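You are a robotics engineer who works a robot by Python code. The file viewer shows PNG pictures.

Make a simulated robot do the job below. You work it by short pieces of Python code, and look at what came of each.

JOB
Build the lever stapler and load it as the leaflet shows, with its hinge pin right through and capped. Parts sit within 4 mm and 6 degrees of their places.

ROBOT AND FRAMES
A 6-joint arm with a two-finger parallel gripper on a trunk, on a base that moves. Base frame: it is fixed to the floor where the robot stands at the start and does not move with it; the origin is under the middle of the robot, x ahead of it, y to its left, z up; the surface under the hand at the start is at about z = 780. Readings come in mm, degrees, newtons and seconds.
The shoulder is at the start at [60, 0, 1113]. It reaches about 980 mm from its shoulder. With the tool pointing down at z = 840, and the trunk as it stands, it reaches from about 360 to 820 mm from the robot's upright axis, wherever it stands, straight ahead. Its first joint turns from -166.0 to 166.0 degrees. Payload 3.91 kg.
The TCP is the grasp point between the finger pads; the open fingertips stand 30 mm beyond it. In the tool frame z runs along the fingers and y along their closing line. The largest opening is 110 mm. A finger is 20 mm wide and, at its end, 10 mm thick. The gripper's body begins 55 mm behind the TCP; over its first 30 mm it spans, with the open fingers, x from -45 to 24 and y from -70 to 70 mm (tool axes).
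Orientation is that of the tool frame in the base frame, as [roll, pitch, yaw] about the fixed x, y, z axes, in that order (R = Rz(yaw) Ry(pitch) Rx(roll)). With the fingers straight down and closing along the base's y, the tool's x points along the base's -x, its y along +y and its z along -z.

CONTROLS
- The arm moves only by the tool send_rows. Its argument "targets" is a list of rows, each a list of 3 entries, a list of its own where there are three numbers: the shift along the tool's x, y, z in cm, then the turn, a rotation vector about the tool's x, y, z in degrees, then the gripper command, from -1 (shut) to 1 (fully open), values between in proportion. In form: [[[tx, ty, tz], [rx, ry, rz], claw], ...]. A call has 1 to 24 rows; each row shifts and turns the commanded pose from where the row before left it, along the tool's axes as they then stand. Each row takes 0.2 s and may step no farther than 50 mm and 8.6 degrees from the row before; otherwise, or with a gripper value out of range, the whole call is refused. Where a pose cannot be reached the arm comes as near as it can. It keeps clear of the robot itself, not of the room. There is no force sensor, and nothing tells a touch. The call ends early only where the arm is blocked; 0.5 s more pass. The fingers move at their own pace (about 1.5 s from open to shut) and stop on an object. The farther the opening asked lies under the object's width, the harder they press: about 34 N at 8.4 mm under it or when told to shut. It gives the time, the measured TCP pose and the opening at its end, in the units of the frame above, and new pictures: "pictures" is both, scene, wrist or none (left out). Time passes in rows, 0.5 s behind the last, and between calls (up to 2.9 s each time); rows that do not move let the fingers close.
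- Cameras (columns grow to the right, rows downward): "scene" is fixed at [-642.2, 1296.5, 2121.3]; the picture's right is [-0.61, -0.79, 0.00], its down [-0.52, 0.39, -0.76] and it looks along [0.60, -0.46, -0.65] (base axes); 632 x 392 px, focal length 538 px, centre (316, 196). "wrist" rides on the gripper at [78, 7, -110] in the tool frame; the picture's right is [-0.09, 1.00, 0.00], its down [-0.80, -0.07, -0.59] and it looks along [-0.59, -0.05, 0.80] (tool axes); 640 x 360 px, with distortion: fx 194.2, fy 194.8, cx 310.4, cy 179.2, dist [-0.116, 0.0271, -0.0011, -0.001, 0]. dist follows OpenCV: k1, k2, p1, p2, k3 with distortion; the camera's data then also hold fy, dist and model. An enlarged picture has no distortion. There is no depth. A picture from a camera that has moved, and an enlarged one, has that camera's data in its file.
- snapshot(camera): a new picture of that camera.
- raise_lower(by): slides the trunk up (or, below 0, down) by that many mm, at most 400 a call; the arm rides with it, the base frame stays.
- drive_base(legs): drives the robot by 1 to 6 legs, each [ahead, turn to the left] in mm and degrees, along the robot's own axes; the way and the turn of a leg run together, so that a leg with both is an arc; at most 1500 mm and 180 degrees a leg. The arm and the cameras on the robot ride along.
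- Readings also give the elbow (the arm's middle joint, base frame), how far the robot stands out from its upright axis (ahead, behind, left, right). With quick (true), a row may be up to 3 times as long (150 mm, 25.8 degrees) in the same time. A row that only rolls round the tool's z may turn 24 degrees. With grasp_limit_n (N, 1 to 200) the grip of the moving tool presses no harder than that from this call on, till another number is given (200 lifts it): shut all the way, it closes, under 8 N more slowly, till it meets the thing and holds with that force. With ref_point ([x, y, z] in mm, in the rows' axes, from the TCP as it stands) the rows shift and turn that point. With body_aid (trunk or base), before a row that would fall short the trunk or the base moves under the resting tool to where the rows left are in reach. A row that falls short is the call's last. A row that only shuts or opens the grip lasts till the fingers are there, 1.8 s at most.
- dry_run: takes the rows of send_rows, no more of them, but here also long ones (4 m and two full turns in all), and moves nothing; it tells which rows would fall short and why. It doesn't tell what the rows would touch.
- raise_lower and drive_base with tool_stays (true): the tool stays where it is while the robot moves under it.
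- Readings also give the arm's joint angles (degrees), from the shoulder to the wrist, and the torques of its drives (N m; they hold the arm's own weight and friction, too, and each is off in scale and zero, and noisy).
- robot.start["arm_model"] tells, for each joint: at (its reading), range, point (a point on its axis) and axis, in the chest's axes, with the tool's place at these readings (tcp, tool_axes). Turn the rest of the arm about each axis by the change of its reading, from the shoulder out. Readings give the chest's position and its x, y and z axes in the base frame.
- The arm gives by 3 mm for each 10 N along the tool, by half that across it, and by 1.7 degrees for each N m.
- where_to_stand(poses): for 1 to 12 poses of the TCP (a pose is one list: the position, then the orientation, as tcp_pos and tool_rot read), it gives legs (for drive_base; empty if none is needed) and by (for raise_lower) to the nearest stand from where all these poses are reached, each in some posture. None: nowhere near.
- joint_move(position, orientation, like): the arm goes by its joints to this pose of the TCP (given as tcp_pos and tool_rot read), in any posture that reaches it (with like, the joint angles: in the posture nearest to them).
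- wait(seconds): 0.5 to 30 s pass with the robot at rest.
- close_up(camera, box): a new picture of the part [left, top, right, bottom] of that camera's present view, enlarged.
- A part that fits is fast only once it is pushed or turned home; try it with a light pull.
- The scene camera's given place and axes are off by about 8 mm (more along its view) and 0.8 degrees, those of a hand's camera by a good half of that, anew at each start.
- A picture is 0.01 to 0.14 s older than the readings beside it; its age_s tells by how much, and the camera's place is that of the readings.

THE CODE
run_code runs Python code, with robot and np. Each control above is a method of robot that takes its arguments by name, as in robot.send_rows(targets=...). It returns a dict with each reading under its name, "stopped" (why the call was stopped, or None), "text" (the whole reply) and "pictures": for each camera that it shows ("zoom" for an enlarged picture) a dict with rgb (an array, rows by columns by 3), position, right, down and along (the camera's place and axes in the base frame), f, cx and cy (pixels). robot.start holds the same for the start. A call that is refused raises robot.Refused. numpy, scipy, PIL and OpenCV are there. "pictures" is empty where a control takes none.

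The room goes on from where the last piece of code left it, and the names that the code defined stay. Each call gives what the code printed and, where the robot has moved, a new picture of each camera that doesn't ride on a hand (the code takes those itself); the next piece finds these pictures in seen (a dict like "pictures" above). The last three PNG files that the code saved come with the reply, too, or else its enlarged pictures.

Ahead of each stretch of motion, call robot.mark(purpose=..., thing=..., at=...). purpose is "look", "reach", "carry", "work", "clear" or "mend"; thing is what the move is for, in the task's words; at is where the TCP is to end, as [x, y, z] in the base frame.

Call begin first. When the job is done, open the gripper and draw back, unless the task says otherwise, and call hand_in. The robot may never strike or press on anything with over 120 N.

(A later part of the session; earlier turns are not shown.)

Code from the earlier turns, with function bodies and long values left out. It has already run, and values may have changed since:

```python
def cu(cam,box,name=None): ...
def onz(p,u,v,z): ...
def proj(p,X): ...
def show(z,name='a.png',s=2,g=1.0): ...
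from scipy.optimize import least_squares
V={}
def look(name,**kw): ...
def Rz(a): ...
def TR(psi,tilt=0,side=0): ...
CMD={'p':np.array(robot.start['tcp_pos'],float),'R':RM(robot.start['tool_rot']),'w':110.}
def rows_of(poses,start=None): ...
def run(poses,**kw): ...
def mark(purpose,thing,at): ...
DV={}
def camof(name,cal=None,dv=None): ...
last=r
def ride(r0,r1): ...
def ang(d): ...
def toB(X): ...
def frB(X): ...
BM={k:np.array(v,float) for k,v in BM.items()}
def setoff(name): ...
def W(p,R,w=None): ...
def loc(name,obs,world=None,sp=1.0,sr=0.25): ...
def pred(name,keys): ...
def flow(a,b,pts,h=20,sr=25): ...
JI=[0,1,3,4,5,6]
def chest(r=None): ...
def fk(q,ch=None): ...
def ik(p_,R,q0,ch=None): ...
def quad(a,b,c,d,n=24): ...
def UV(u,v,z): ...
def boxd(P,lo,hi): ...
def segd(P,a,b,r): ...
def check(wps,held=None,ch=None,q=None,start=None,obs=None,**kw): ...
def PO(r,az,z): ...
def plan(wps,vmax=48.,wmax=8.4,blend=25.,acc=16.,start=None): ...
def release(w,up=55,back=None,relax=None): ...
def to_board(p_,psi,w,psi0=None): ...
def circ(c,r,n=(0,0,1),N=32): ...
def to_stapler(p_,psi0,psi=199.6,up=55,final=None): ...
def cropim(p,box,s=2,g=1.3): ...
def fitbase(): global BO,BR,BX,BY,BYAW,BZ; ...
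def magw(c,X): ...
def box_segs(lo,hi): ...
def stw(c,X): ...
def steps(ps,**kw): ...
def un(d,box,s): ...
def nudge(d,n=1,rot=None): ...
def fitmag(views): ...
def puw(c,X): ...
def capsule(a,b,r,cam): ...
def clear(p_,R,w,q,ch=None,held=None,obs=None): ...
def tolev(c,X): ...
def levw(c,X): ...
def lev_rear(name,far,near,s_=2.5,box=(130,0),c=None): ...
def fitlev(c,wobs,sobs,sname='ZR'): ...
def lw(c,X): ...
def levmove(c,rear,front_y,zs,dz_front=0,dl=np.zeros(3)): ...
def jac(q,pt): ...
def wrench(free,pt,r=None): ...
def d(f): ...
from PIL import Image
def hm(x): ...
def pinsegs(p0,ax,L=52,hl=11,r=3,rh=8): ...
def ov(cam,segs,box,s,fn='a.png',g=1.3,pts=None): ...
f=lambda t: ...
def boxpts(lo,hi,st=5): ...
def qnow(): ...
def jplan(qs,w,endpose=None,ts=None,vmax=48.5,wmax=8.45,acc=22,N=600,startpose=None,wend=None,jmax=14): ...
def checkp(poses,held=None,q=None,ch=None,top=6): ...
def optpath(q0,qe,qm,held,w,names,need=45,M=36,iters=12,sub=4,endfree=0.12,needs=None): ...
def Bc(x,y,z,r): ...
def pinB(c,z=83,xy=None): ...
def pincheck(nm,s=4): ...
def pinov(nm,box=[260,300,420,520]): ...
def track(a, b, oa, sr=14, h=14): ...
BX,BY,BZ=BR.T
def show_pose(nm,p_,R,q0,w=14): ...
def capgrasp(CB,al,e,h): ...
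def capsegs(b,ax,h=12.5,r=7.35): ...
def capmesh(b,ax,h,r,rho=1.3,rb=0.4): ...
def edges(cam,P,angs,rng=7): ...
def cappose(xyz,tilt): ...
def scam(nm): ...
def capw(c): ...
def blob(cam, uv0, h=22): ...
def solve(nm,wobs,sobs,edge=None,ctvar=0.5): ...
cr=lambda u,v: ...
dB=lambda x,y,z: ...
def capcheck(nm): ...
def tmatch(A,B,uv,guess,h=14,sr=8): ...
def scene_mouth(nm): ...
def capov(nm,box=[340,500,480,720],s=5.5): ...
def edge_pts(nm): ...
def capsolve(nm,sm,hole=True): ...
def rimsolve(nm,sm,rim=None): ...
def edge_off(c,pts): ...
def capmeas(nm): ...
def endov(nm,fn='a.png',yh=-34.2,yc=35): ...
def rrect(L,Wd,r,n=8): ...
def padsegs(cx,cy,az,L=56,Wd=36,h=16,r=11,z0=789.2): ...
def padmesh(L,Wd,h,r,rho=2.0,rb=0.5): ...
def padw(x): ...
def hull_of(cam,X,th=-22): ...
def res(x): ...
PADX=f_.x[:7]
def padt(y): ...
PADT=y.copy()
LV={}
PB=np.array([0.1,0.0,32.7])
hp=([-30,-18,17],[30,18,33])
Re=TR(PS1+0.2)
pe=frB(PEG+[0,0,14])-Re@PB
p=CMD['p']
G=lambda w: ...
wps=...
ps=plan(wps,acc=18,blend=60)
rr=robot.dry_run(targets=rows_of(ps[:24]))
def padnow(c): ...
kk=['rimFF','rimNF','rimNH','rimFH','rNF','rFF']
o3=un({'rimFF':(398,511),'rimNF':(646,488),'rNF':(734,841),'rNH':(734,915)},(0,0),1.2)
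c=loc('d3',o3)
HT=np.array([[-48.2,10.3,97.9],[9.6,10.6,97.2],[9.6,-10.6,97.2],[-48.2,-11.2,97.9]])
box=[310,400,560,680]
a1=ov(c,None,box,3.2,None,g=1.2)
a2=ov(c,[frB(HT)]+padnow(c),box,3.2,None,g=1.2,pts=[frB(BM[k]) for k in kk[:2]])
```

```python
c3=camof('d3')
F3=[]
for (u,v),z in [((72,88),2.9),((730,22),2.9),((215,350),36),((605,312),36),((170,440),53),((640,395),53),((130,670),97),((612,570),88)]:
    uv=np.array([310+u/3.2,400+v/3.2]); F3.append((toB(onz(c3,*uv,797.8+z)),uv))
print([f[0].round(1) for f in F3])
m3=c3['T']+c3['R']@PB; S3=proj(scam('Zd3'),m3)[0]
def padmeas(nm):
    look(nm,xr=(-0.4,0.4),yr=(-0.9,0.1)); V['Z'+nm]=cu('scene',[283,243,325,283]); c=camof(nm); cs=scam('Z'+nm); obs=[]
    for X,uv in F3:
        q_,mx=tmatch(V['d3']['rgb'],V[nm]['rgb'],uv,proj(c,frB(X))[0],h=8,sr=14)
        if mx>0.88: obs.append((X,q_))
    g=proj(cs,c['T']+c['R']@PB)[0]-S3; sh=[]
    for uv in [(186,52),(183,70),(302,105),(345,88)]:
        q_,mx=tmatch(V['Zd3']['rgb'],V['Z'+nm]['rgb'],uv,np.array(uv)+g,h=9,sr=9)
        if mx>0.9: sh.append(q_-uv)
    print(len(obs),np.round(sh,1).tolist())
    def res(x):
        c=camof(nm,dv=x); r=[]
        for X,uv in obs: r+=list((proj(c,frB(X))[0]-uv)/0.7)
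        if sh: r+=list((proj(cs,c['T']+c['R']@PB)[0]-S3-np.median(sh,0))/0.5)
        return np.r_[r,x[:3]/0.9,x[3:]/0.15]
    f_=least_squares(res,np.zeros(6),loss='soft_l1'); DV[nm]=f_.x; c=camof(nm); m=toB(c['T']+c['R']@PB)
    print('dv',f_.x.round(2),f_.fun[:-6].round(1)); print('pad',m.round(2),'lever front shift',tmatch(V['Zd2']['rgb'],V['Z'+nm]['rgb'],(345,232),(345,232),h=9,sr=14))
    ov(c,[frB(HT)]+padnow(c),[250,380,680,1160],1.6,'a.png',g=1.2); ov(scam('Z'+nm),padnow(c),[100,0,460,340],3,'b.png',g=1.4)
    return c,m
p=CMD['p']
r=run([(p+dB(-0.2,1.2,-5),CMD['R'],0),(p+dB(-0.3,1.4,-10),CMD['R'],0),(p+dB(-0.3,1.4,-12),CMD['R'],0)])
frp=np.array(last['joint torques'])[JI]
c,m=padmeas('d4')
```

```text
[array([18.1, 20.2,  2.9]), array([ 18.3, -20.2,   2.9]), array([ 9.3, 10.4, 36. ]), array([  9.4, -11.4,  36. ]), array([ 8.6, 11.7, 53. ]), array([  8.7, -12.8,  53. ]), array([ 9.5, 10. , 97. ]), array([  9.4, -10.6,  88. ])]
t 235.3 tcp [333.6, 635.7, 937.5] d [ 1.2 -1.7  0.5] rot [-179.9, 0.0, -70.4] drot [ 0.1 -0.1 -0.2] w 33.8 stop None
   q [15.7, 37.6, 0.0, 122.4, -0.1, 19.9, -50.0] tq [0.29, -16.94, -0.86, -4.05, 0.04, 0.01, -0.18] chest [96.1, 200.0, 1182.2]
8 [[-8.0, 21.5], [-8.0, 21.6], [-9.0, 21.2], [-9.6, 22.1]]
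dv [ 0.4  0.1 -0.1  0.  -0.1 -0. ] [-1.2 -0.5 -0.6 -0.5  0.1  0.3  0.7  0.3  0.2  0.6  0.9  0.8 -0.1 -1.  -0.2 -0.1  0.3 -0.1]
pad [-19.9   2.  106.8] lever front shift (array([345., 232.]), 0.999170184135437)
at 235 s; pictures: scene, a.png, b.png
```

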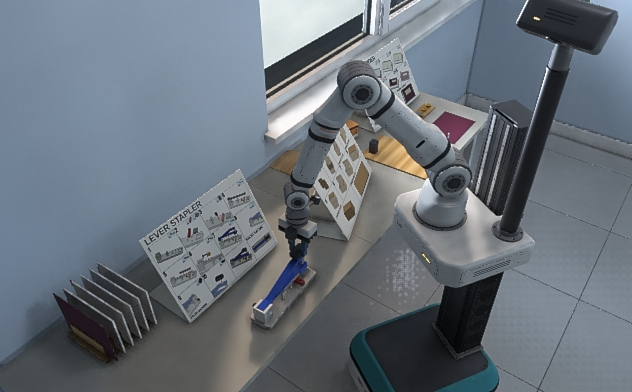

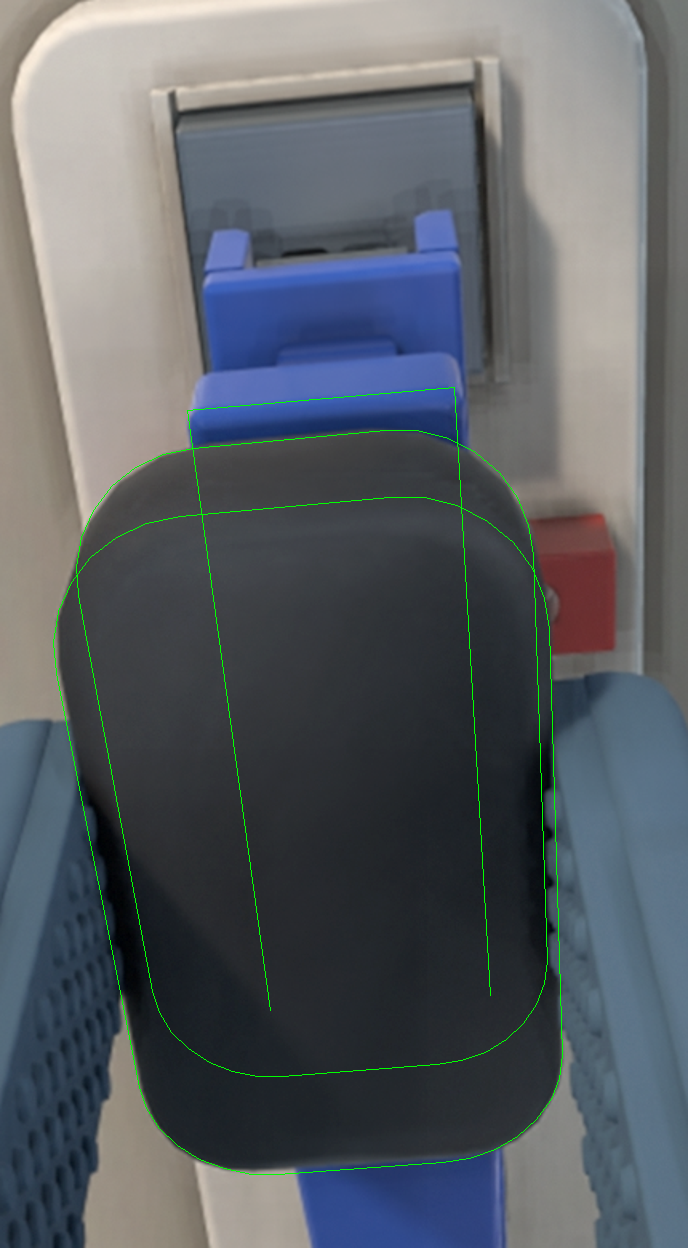

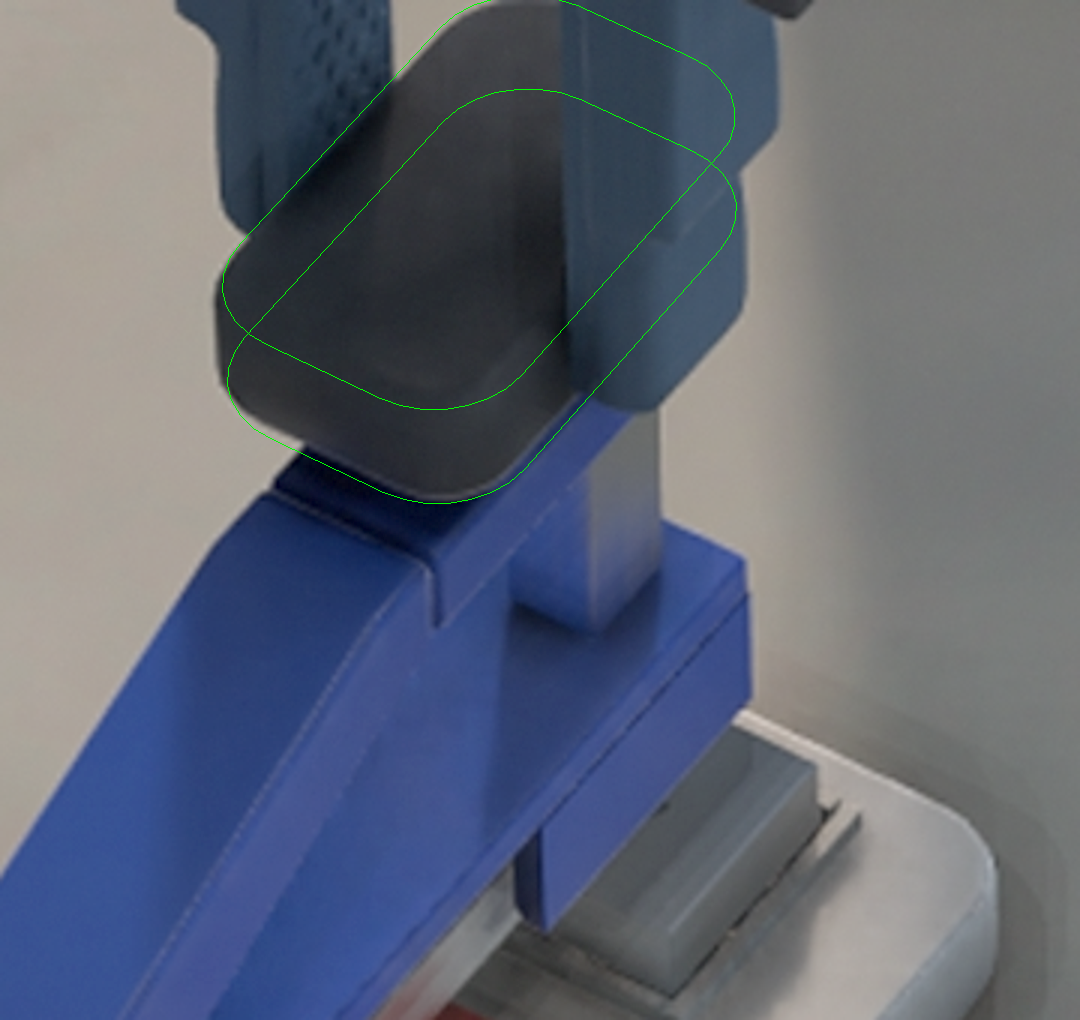

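```python
p=CMD['p']
r=run([(p+dB(-0.4,-2.0,-0.5),CMD['R'],0),(p+dB(-0.4,-2.0,-2.2),CMD['R'],0)])
c,m=padmeas('d5'); wrench(frp,frB(m))
```

```text
t 235.9 tcp [330.4, 635.7, 935.8] d [-0.  -1.4  1. ] rot [-179.9, 0.0, -70.4] drot [ 0.1 -0.1 -0.2] w 33.8 stop None
   q [15.4, 37.6, 0.0, 122.5, -0.1, 19.7, -49.7] tq [-0.19, -16.71, -1.13, -4.39, 0.04, 0.09, -0.23] chest [96.1, 199.9, 1182.2]
8 [[-4.5, 28.2], [-4.5, 28.4], [-5.1, 28.4], [-5.1, 27.8]]
dv [ 0.1  0.1  0.6  0.1 -0.1  0. ] [-0.7 -0.4 -0.2 -0.2 -1.1  0.3  0.4  0.4  1.  -0.1  0.8  0.7  0.  -0.1 -0.5 -0.3 -0.3 -0. ]
pad [-21.1  -0.1 106. ] lever front shift (array([345., 232.]), 0.9993216395378113)
force by arm (base-local) [-1.51  0.3  -0.36] moment [-0.22 -0.3   0.05]
at 236 s; pictures: scene, a.png, b.png
```

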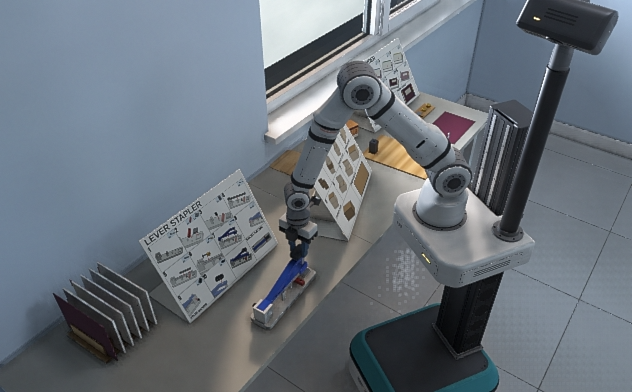

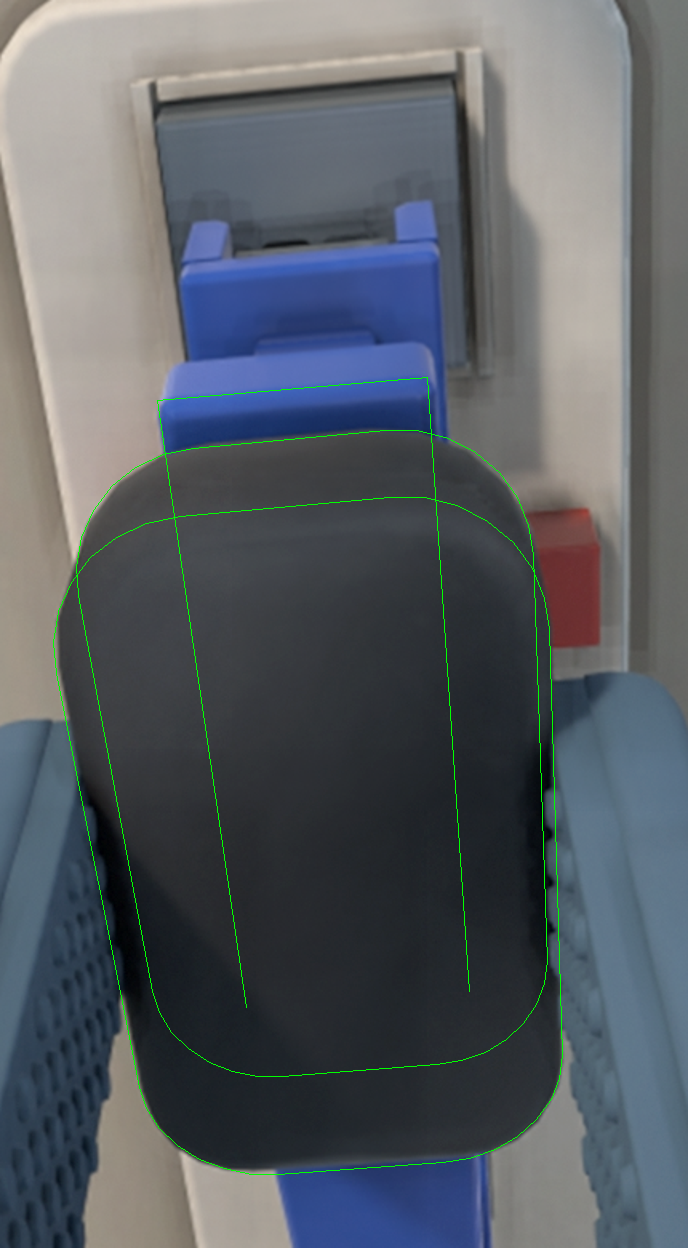

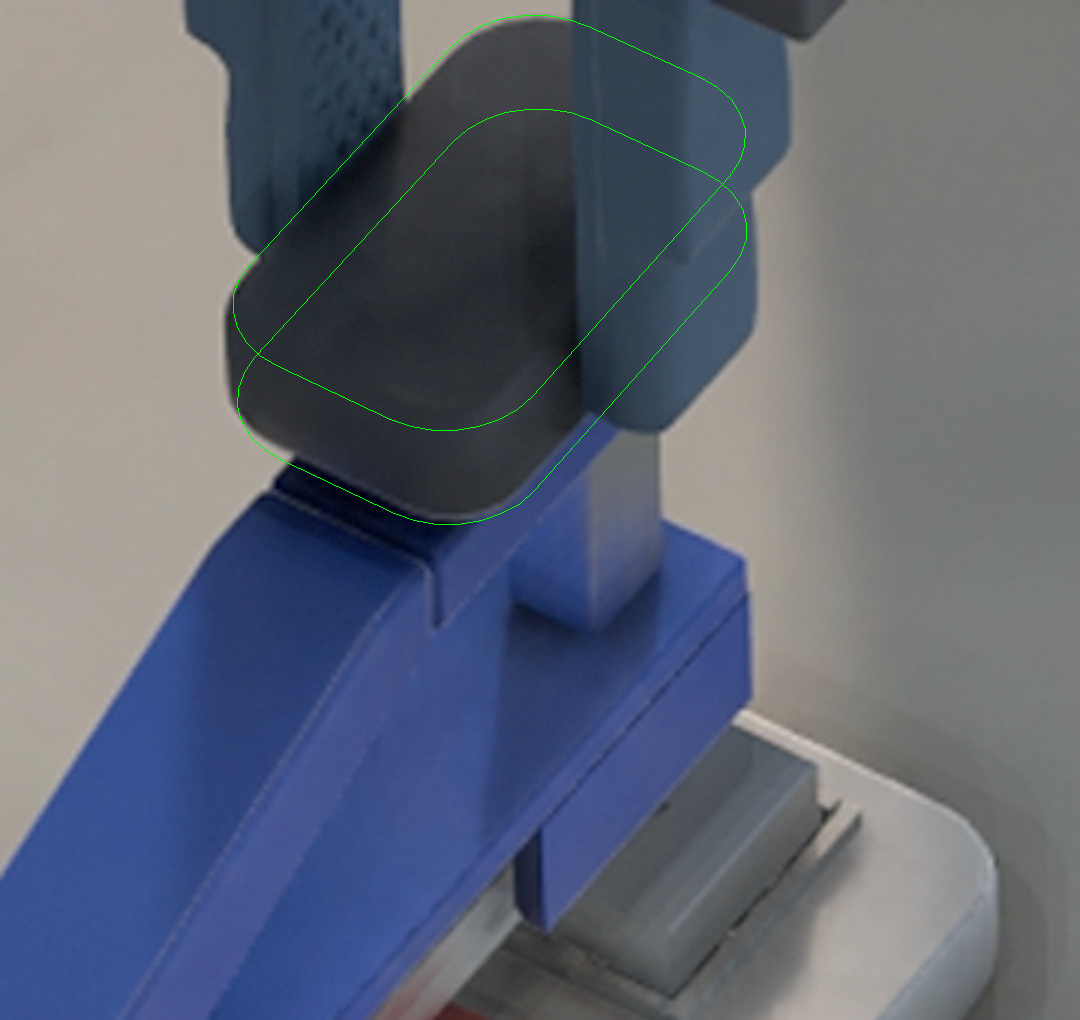

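```python
frp=(frp+np.array(last['joint torques'])[JI])/2
mark('work','pad',frB([-20.4,-0.1,97.7+32.7]))
r=nudge(dB(0.6,-0.15,-4.0))
c,m=padmeas('d6'); wrench(frp,frB(m))
```

```text
t 236.5 tcp [331.3, 635.9, 933.0] d [ 0.8 -0.6  2.2] rot [-179.9, 0.0, -70.4] drot [ 0.1 -0.1 -0.2] w 33.8 stop None
   q [15.5, 38.2, 0.0, 122.4, 0.0, 19.2, -49.9] tq [0.95, -16.96, -1.03, -4.3, -0.03, -0.03, -0.22] chest [96.1, 199.9, 1182.2]
8 [[-5.1, 35.7], [-5.1, 35.7], [-5.7, 35.2], [-6.6, 35.7]]
dv [-0.2 -0.3  0.6  0.1 -0.3 -0. ] [-1.  -0.3 -0.4 -0.8 -0.5  0.4  1.   0.4  0.1  0.6  0.7  0.9  0.9 -0.9 -0.1 -0.6  2.   0.3]
pad [-20.6   0.1 102. ] lever front shift (array([344.6, 231.8]), 0.9964054822921753)
force by arm (base-local) [1.53 1.29 0.11] moment [-0.12  0.26  0.01]
at 237 s; pictures: scene, a.png, b.png
```

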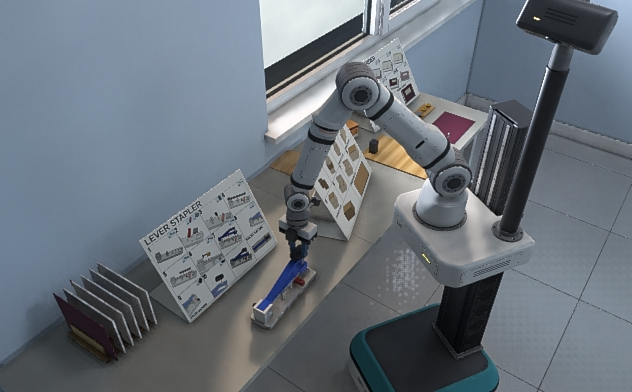

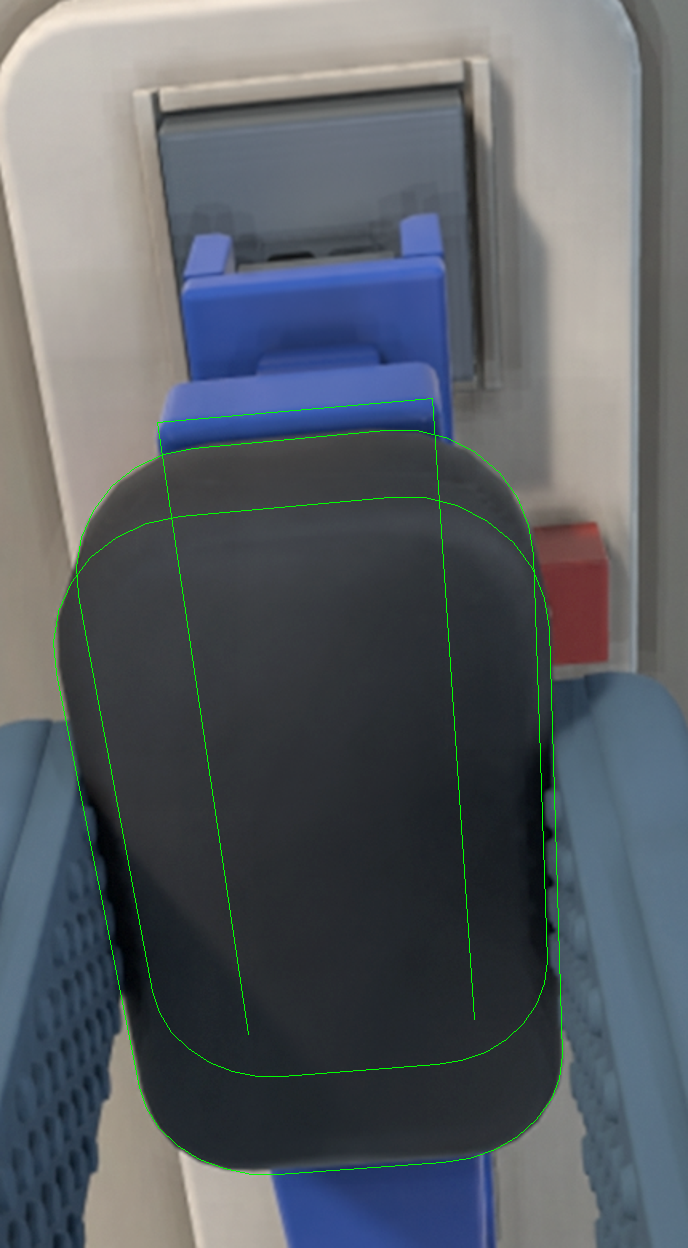

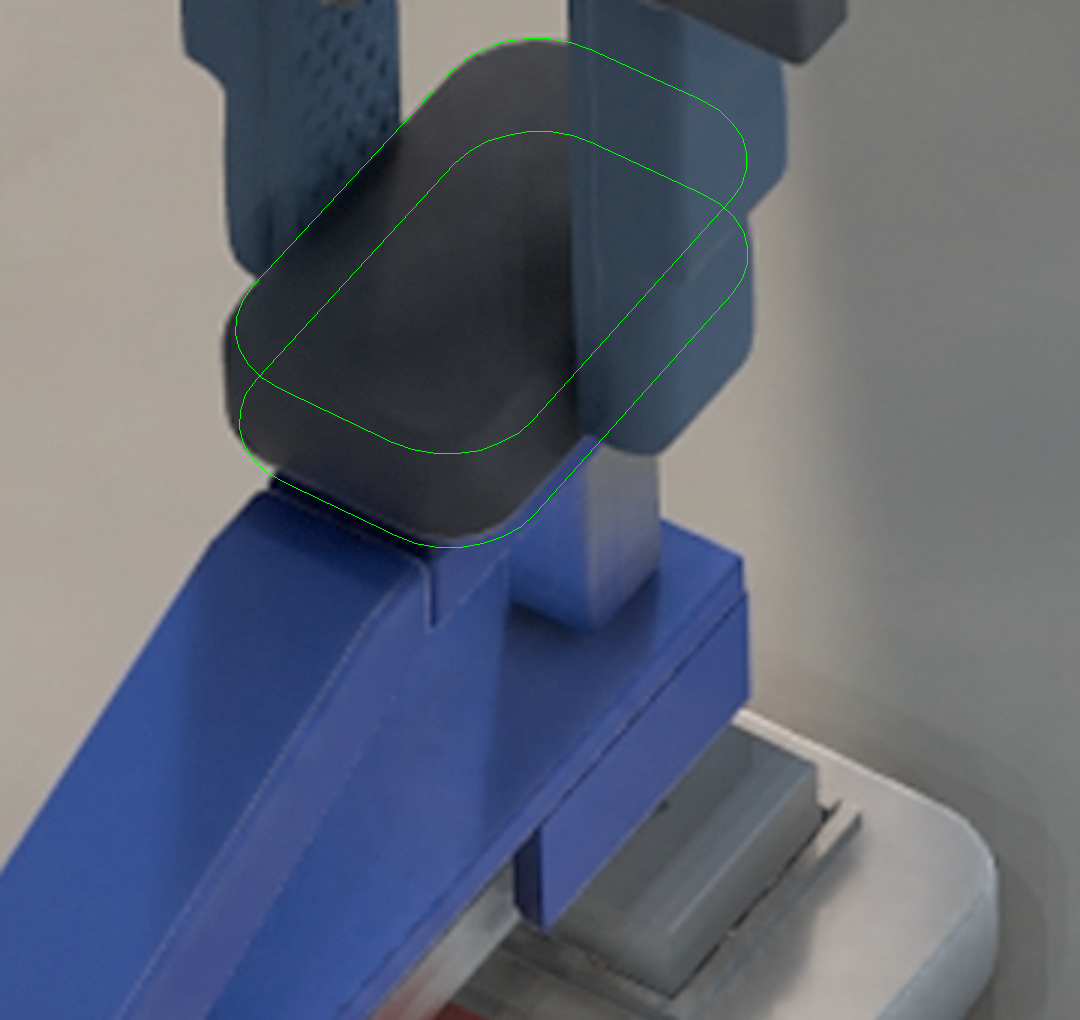

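```python
p=CMD['p']
r=run([(p+dB(0,-0.5,-2.5),CMD['R'],0),(p+dB(0,-0.6,-4.8),CMD['R'],0),(p+dB(0,-0.6,-6.5),CMD['R'],0)])
c,m=padmeas('d7'); wrench(frp,frB(m))
```

```text
t 237.3 tcp [330.2, 634.7, 929.5] d [ 0.3 -1.6  5.2] rot [-179.8, 0.4, -70.3] drot [ 0.5 -0.1 -0.1] w 33.8 stop None
   q [15.5, 38.6, 0.0, 122.5, 0.5, 18.5, -50.4] tq [-0.41, -13.11, -1.3, -3.12, 0.08, -0.07, -0.17] chest [95.9, 199.4, 1182.4]
8 [[-1.5, 42.8], [-1.4, 42.7], [-1.9, 43.3], [-2.2, 42.2]]
dv [ 0.3  1.2  0.8 -0.2 -0.2  0. ] [-0.4 -1.5 -0.5 -0.7 -0.8 -0.   1.1  0.4  0.3  0.7  0.9  1.2 -0.1 -0.5 -1.   0.4 -3.5 -0.3]
pad [-20.8  -0.3  99.2] lever front shift (array([345.5, 232.2]), 0.9921215176582336)
force by arm (base-local) [-1.13 -0.32 -8.86] moment [ 0.15 -0.14 -0.03]
at 237 s; pictures: scene, a.png, b.png
```

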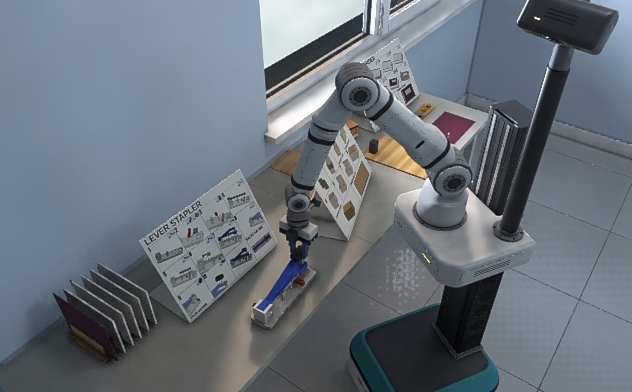

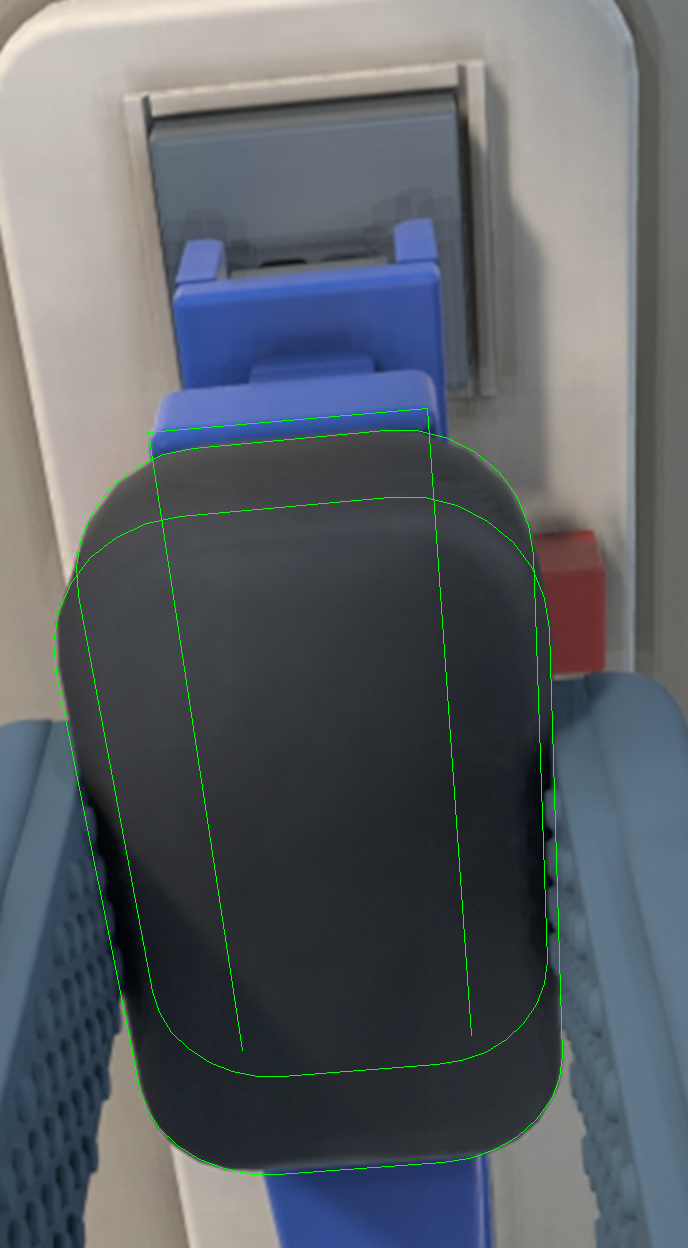

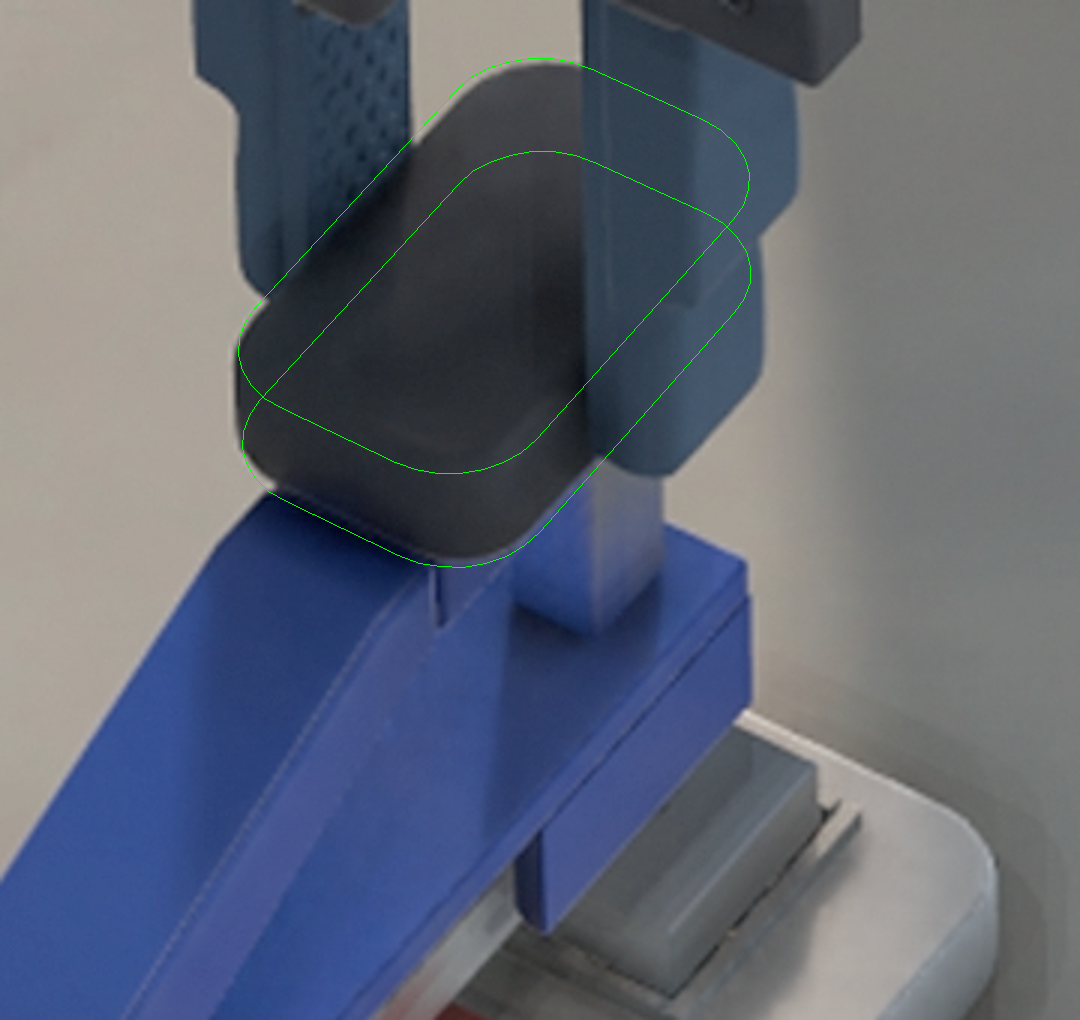

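```python
p=CMD['p']
r=run([(p+dB(0,0,-2),CMD['R'],0),(p+dB(0,0,-4),CMD['R'],0)])
c,m=padmeas('d8'); wrench(frp,frB(m))
for uv in [(186,95),(183,113),(250,176),(345,232),(283,300)]: print(uv,tmatch(V['Zd7']['rgb'],V['Zd8']['rgb'],uv,uv,h=9,sr=9)[0]-uv)
```

```text
t 237.8 tcp [329.9, 634.6, 929.3] d [ 0.  -1.7  9. ] rot [-179.7, 0.4, -70.4] drot [ 0.6 -0.1 -0.2] w 33.8 stop None
   q [15.5, 38.7, 0.0, 122.4, 0.3, 18.4, -50.1] tq [-1.07, -10.08, -1.54, -2.01, 0.27, -0.33, -0.18] chest [96.0, 199.0, 1182.9]
8 [[-1.2, 43.6], [-1.2, 43.8], [-1.6, 44.4], [-2.2, 43.6]]
dv [-0.1  0.7  0.4 -0.3 -0.1  0. ] [-0.  -0.5 -0.4 -0.2 -1.9 -0.2  1.2 -0.2  0.2  0.5  1.   0.6 -0.4 -0.1 -0.5  0.4 -4.6 -0.5]
pad [-20.9  -0.3  98.9] lever front shift (array([345.6, 232.6]), 0.9759767651557922)
force by arm (base-local) [ -2.1   -1.59 -16.44] moment [ 0.27  0.27 -0.03]
(186, 95) [0.2 0.8]
(183, 113) [0.1 1.2]
(250, 176) [-1.   0.5]
(345, 232) [0.1 0.2]
(283, 300) [-0.2  0.8]
at 238 s; pictures: scene, a.png, b.png
```

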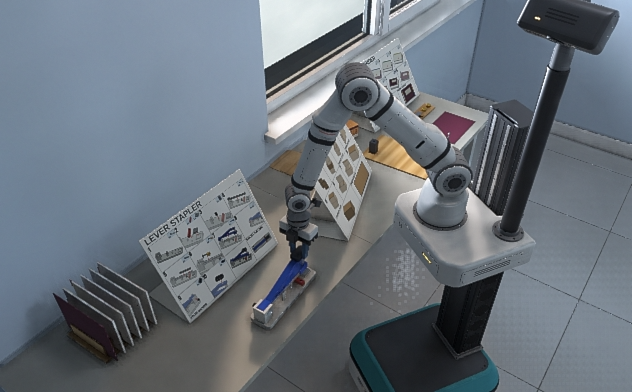

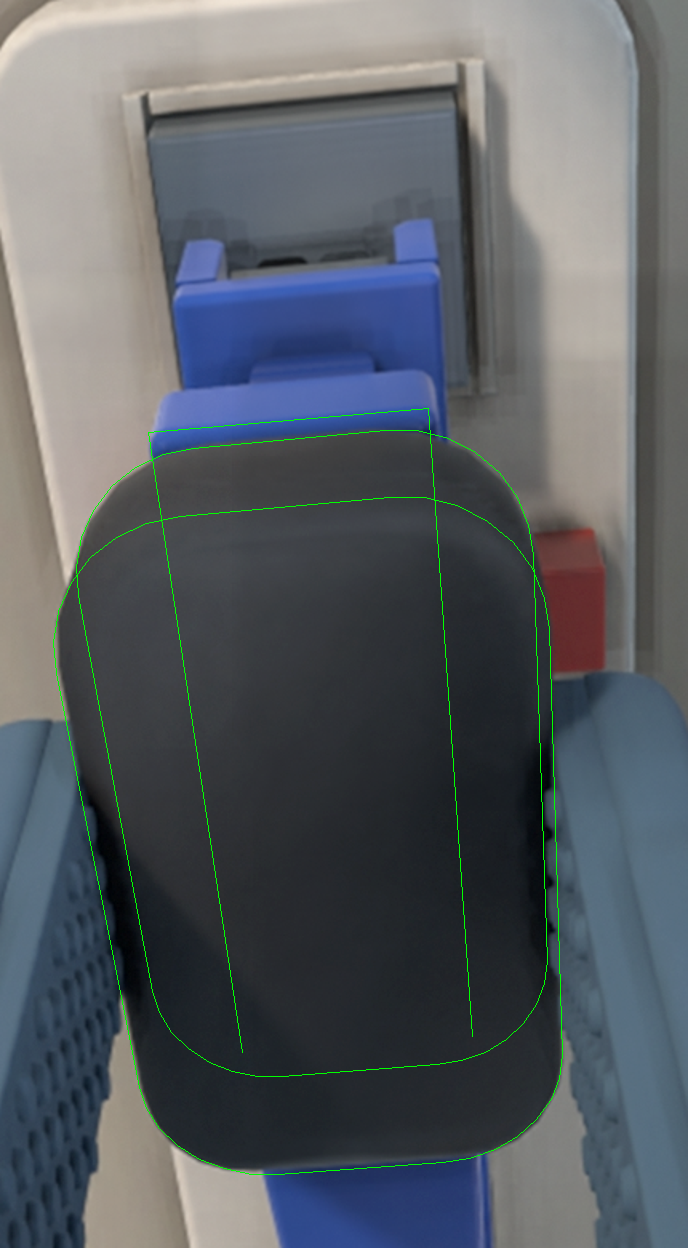

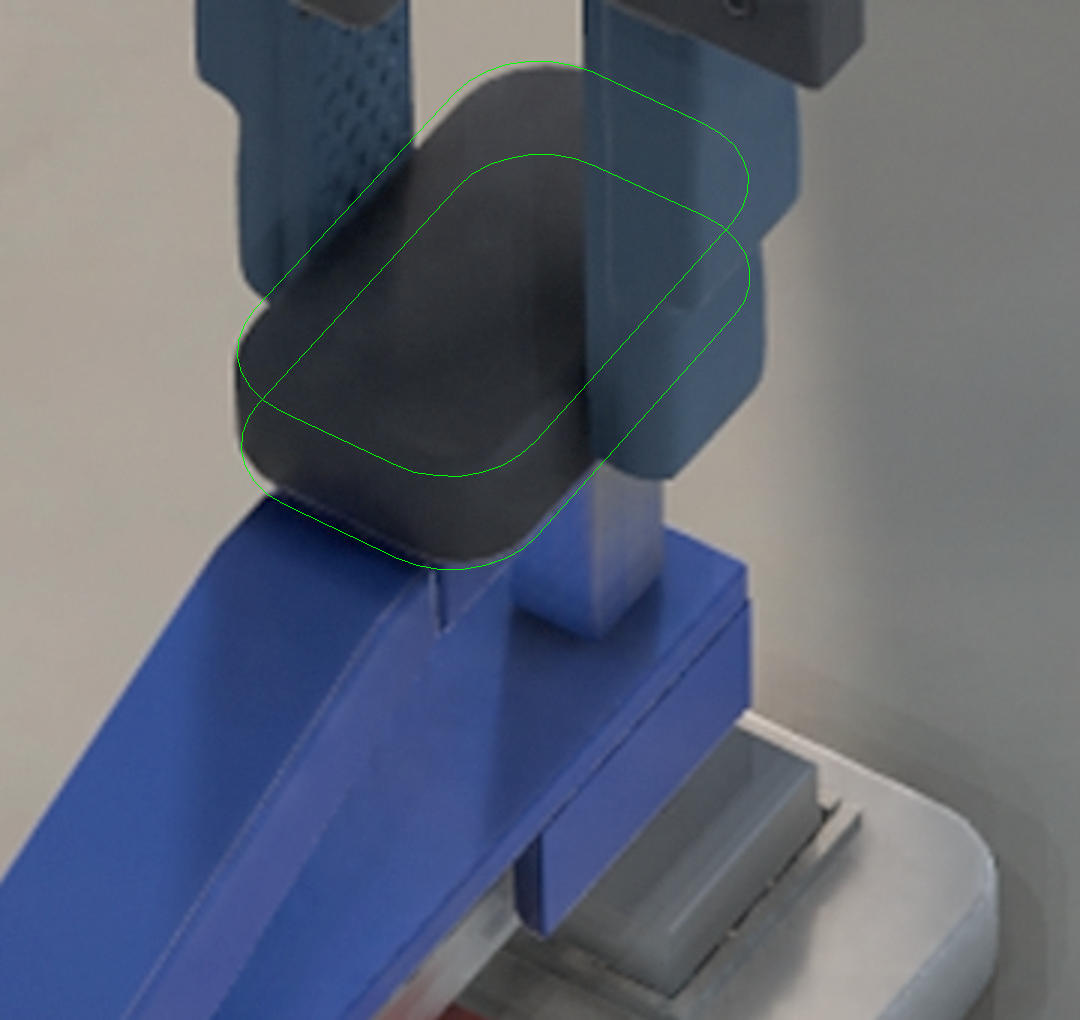

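```python
p=CMD['p']
r=run([(p+dB(0,0,5),CMD['R'],0),(p+dB(0,0,9.7),CMD['R'],0)])
c,m=padmeas('d9'); wrench(frp,frB(m))
for uv in [(186,95),(183,113),(245,200),(345,190),(283,300)]: print(uv,tmatch(V['Zd7']['rgb'],V['Zd9']['rgb'],uv,uv,h=9,sr=12)[0]-uv)
```

```text
t 238.6 tcp [329.7, 633.9, 929.7] d [-0.2 -2.4 -0.3] rot [-179.9, -0.1, -70.4] drot [ 0.  -0.1 -0.2] w 33.8 stop None
   q [15.3, 38.4, 0.0, 122.5, -0.4, 19.1, -49.3] tq [0.84, -17.3, -0.93, -3.92, 0.02, 0.06, -0.23] chest [95.9, 201.4, 1181.3]
8 [[-0.6, 44.2], [-0.7, 44.2], [-1.4, 44.9], [-1.6, 43.9]]
dv [ 0.8  1.2 -0.3  0.   0.2  0.1] [ 1.2 -0.   2.9 -1.3 -2.8  0.4 -0.5  0.2 -0.7  0.7  0.1  0.9  0.  -0.2 -0.4 -0.5 -6.2 -0.4]
pad [-21.   -0.2  98.7] lever front shift (array([346.5, 232.8]), 0.993299126625061)
force by arm (base-local) [2.12 0.19 1.17] moment [-0.04  0.48  0.02]
(186, 95) [0.9 1.4]
(183, 113) [0.5 1.8]
(245, 200) [1.2 1.4]
(345, 190) [1.1 0.2]
(283, 300) [0.9 0.4]
at 239 s; pictures: scene, a.png, b.png
```

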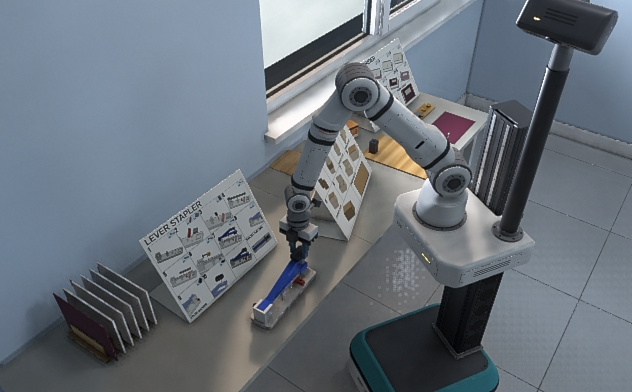

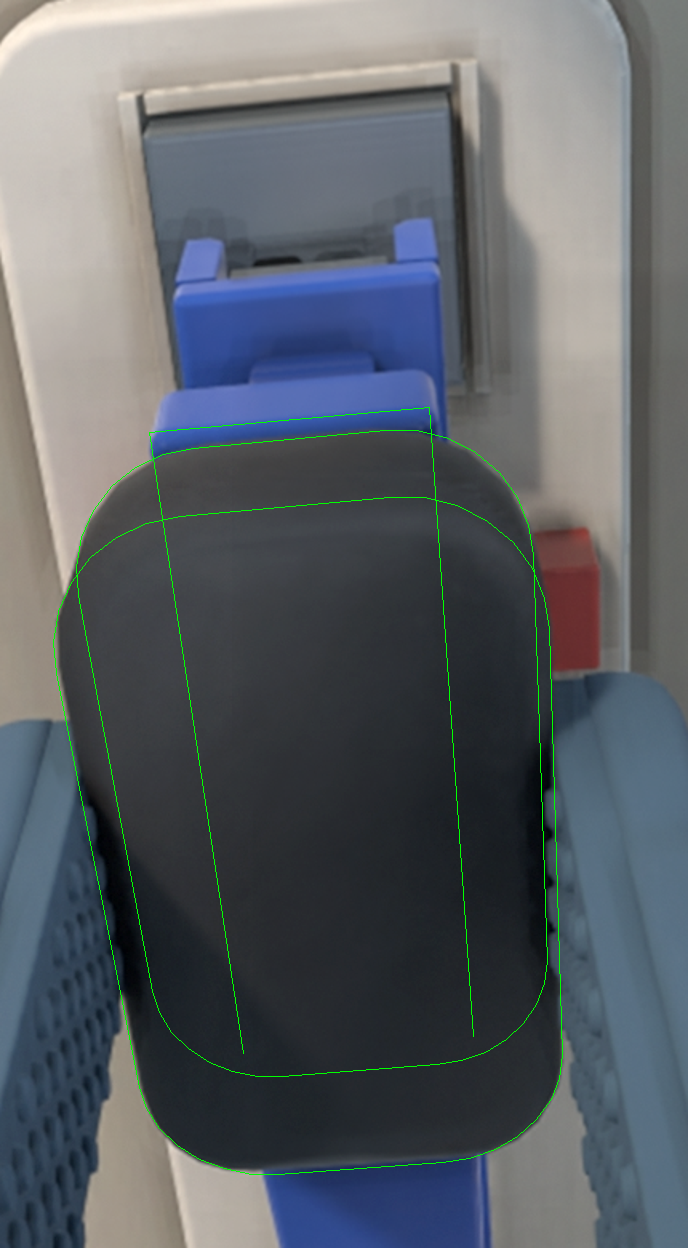

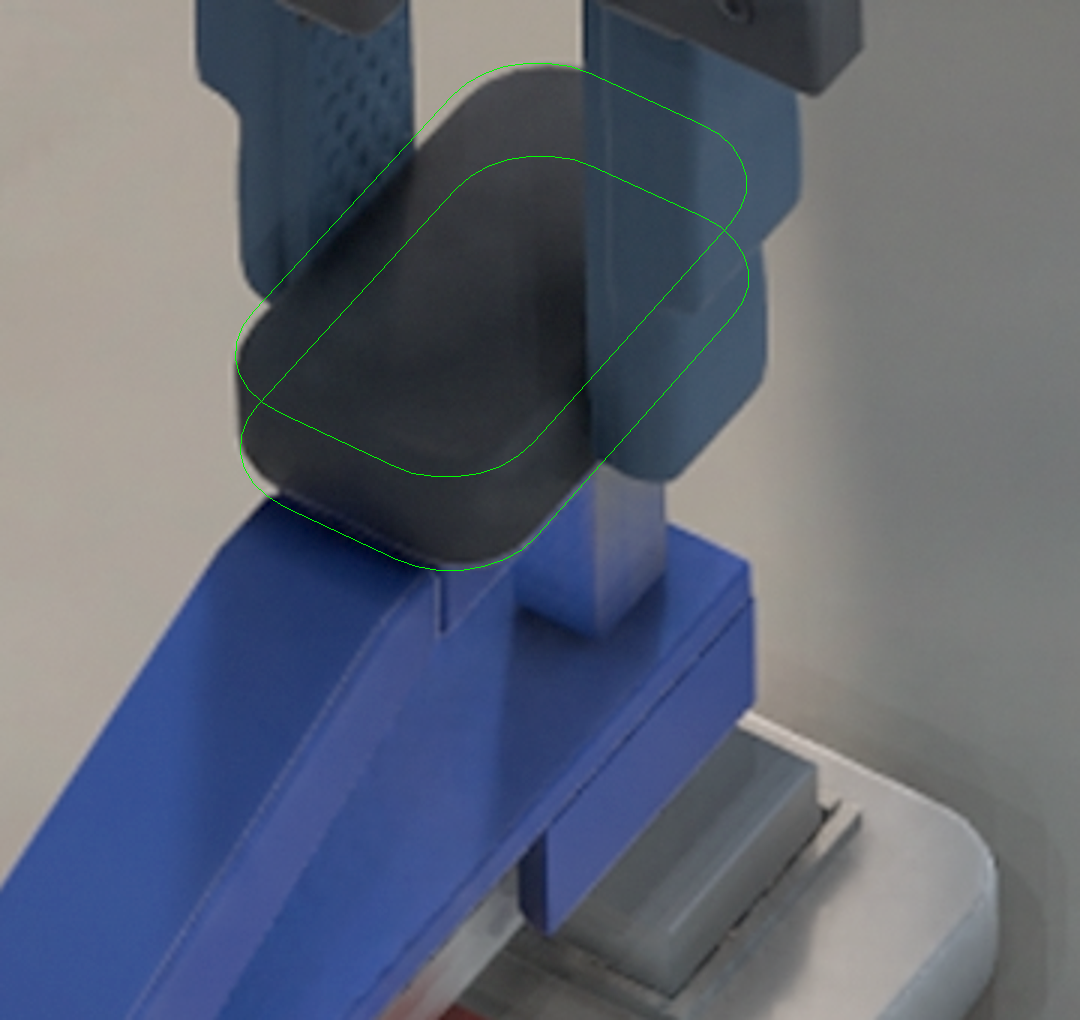

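```python
r=nudge(dB(0.2,0.4,2.6))
c,m=padmeas('d10'); wrench(frp,frB(m))
for uv in [(186,95),(183,113),(245,200),(345,190),(283,300)]: print(uv,tmatch(V['Zd9']['rgb'],V['Zd10']['rgb'],uv,uv,h=9,sr=12)[0]-uv)
```

```text
t 239.3 tcp [330.5, 634.9, 933.3] d [ 0.2 -1.3  0.7] rot [180.0, -0.5, -70.4] drot [-0.4 -0.2 -0.2] w 33.8 stop None
   q [15.3, 38.1, 0.0, 122.1, -0.9, 20.1, -48.7] tq [1.07, -18.11, -1.1, -3.83, -0.02, 0.15, -0.17] chest [95.9, 201.5, 1181.6]
8 [[-1.4, 36.4], [-1.6, 36.6], [-1.9, 36.7], [-2.5, 35.6]]
dv [-0.2  0.2 -1.4  0.7 -0.1  0. ] [-0.5 -3.   1.8 -4.  -0.6  4.  -0.7  4.1  1.9  3.  -1.1  3.5  2.4 -1.8 -2.4 -0.8 -1.7 -0.1]
pad [-20.2  -0.3 101.5] lever front shift (array([347.6, 223.5]), 0.9440133571624756)
force by arm (base-local) [ 3.06 -0.24  3.24] moment [ 0.17  0.45 -0.04]
(186, 95) [-0.9 -7.9]
(183, 113) [-0.9 -7.6]
(245, 200) [-0.2 -7.9]
(345, 190) [ 1.  -9.8]
(283, 300) [ 1.9 -9.9]
at 239 s; pictures: scene, a.png, b.png
```

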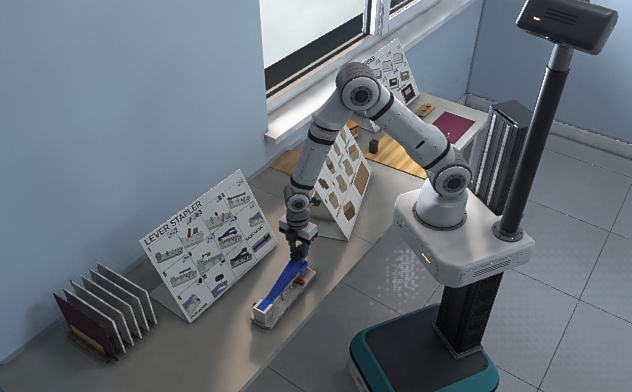

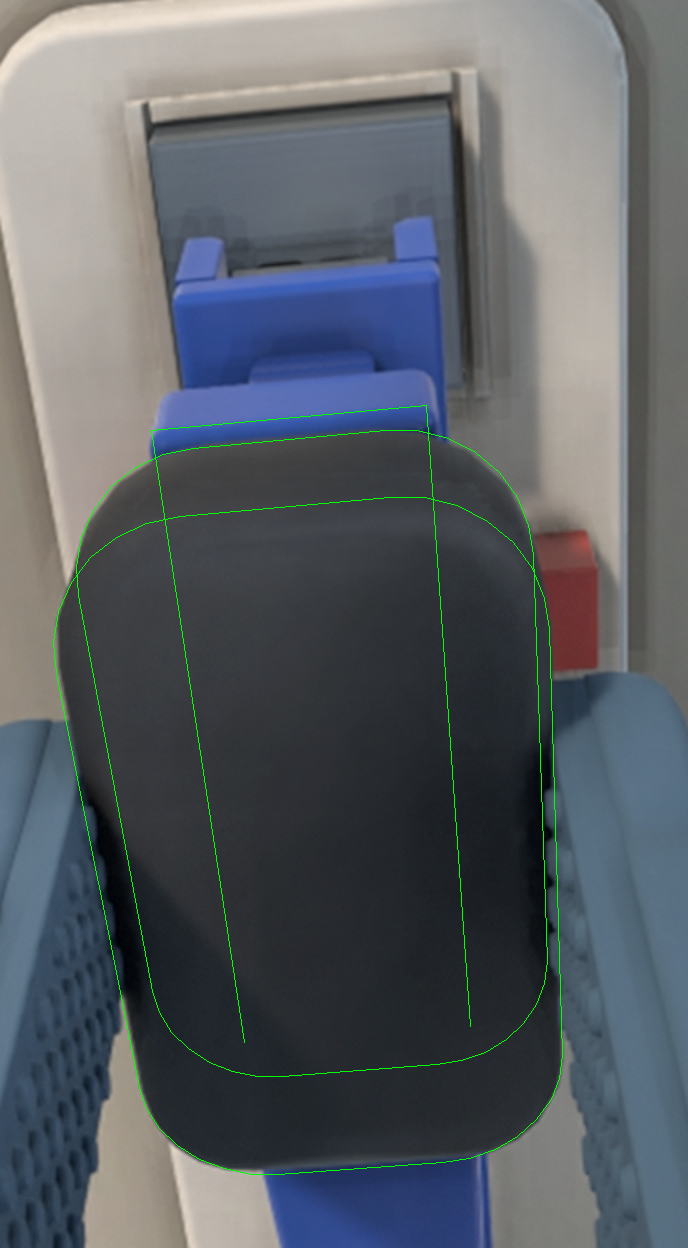

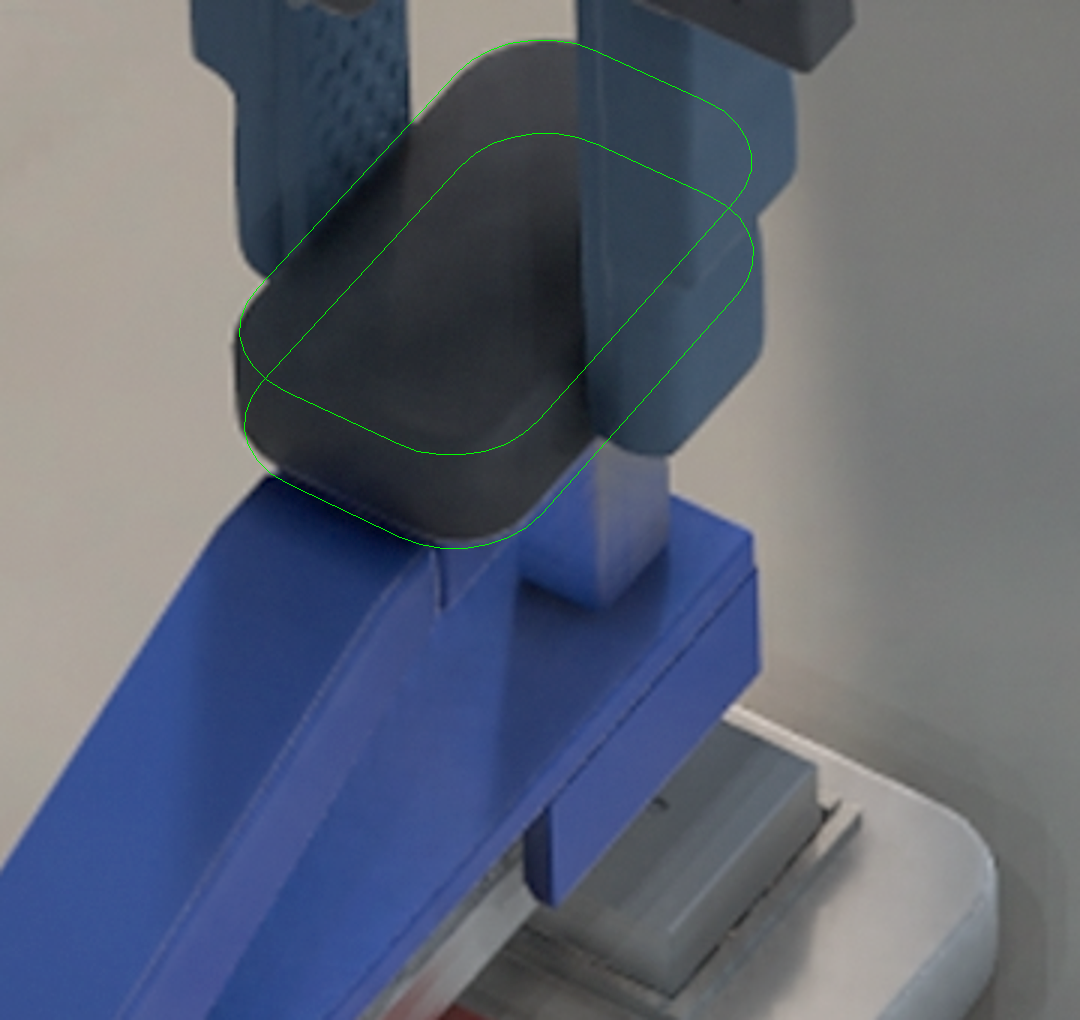

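```python
p=CMD['p']+dB(-0.4,0,-4.2); R=CMD['R']
mark('clear','pad',np.array(last['tcp_pos'])+[0,0,70])
r=run([(CMD['p']+dB(-0.2,0,-2.4),R,0),(p,R,0),(p,R,54),(p+[0,0,12],R,54),(p+[0,0,36],R,54),(p+[0,0,60],R,54),(p+[0,0,72],R,54)])
look('d11',xr=(-0.45,0.45),yr=(-0.9,0.15)); V['Zd11']=cu('scene',[240,240,330,335])
show(V['d11'],'a.png',s=1.1,g=1.2); show(V['Zd11'],'b.png',s=2,g=1.2)
import linecache
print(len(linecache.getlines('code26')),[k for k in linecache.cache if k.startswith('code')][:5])
```

```text
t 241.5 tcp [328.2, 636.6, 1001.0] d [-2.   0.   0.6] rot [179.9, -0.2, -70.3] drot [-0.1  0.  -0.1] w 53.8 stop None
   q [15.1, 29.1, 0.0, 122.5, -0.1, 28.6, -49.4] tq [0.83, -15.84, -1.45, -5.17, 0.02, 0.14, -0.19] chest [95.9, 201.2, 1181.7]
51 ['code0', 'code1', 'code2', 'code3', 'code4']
at 241 s; pictures: scene, a.png, b.png
```

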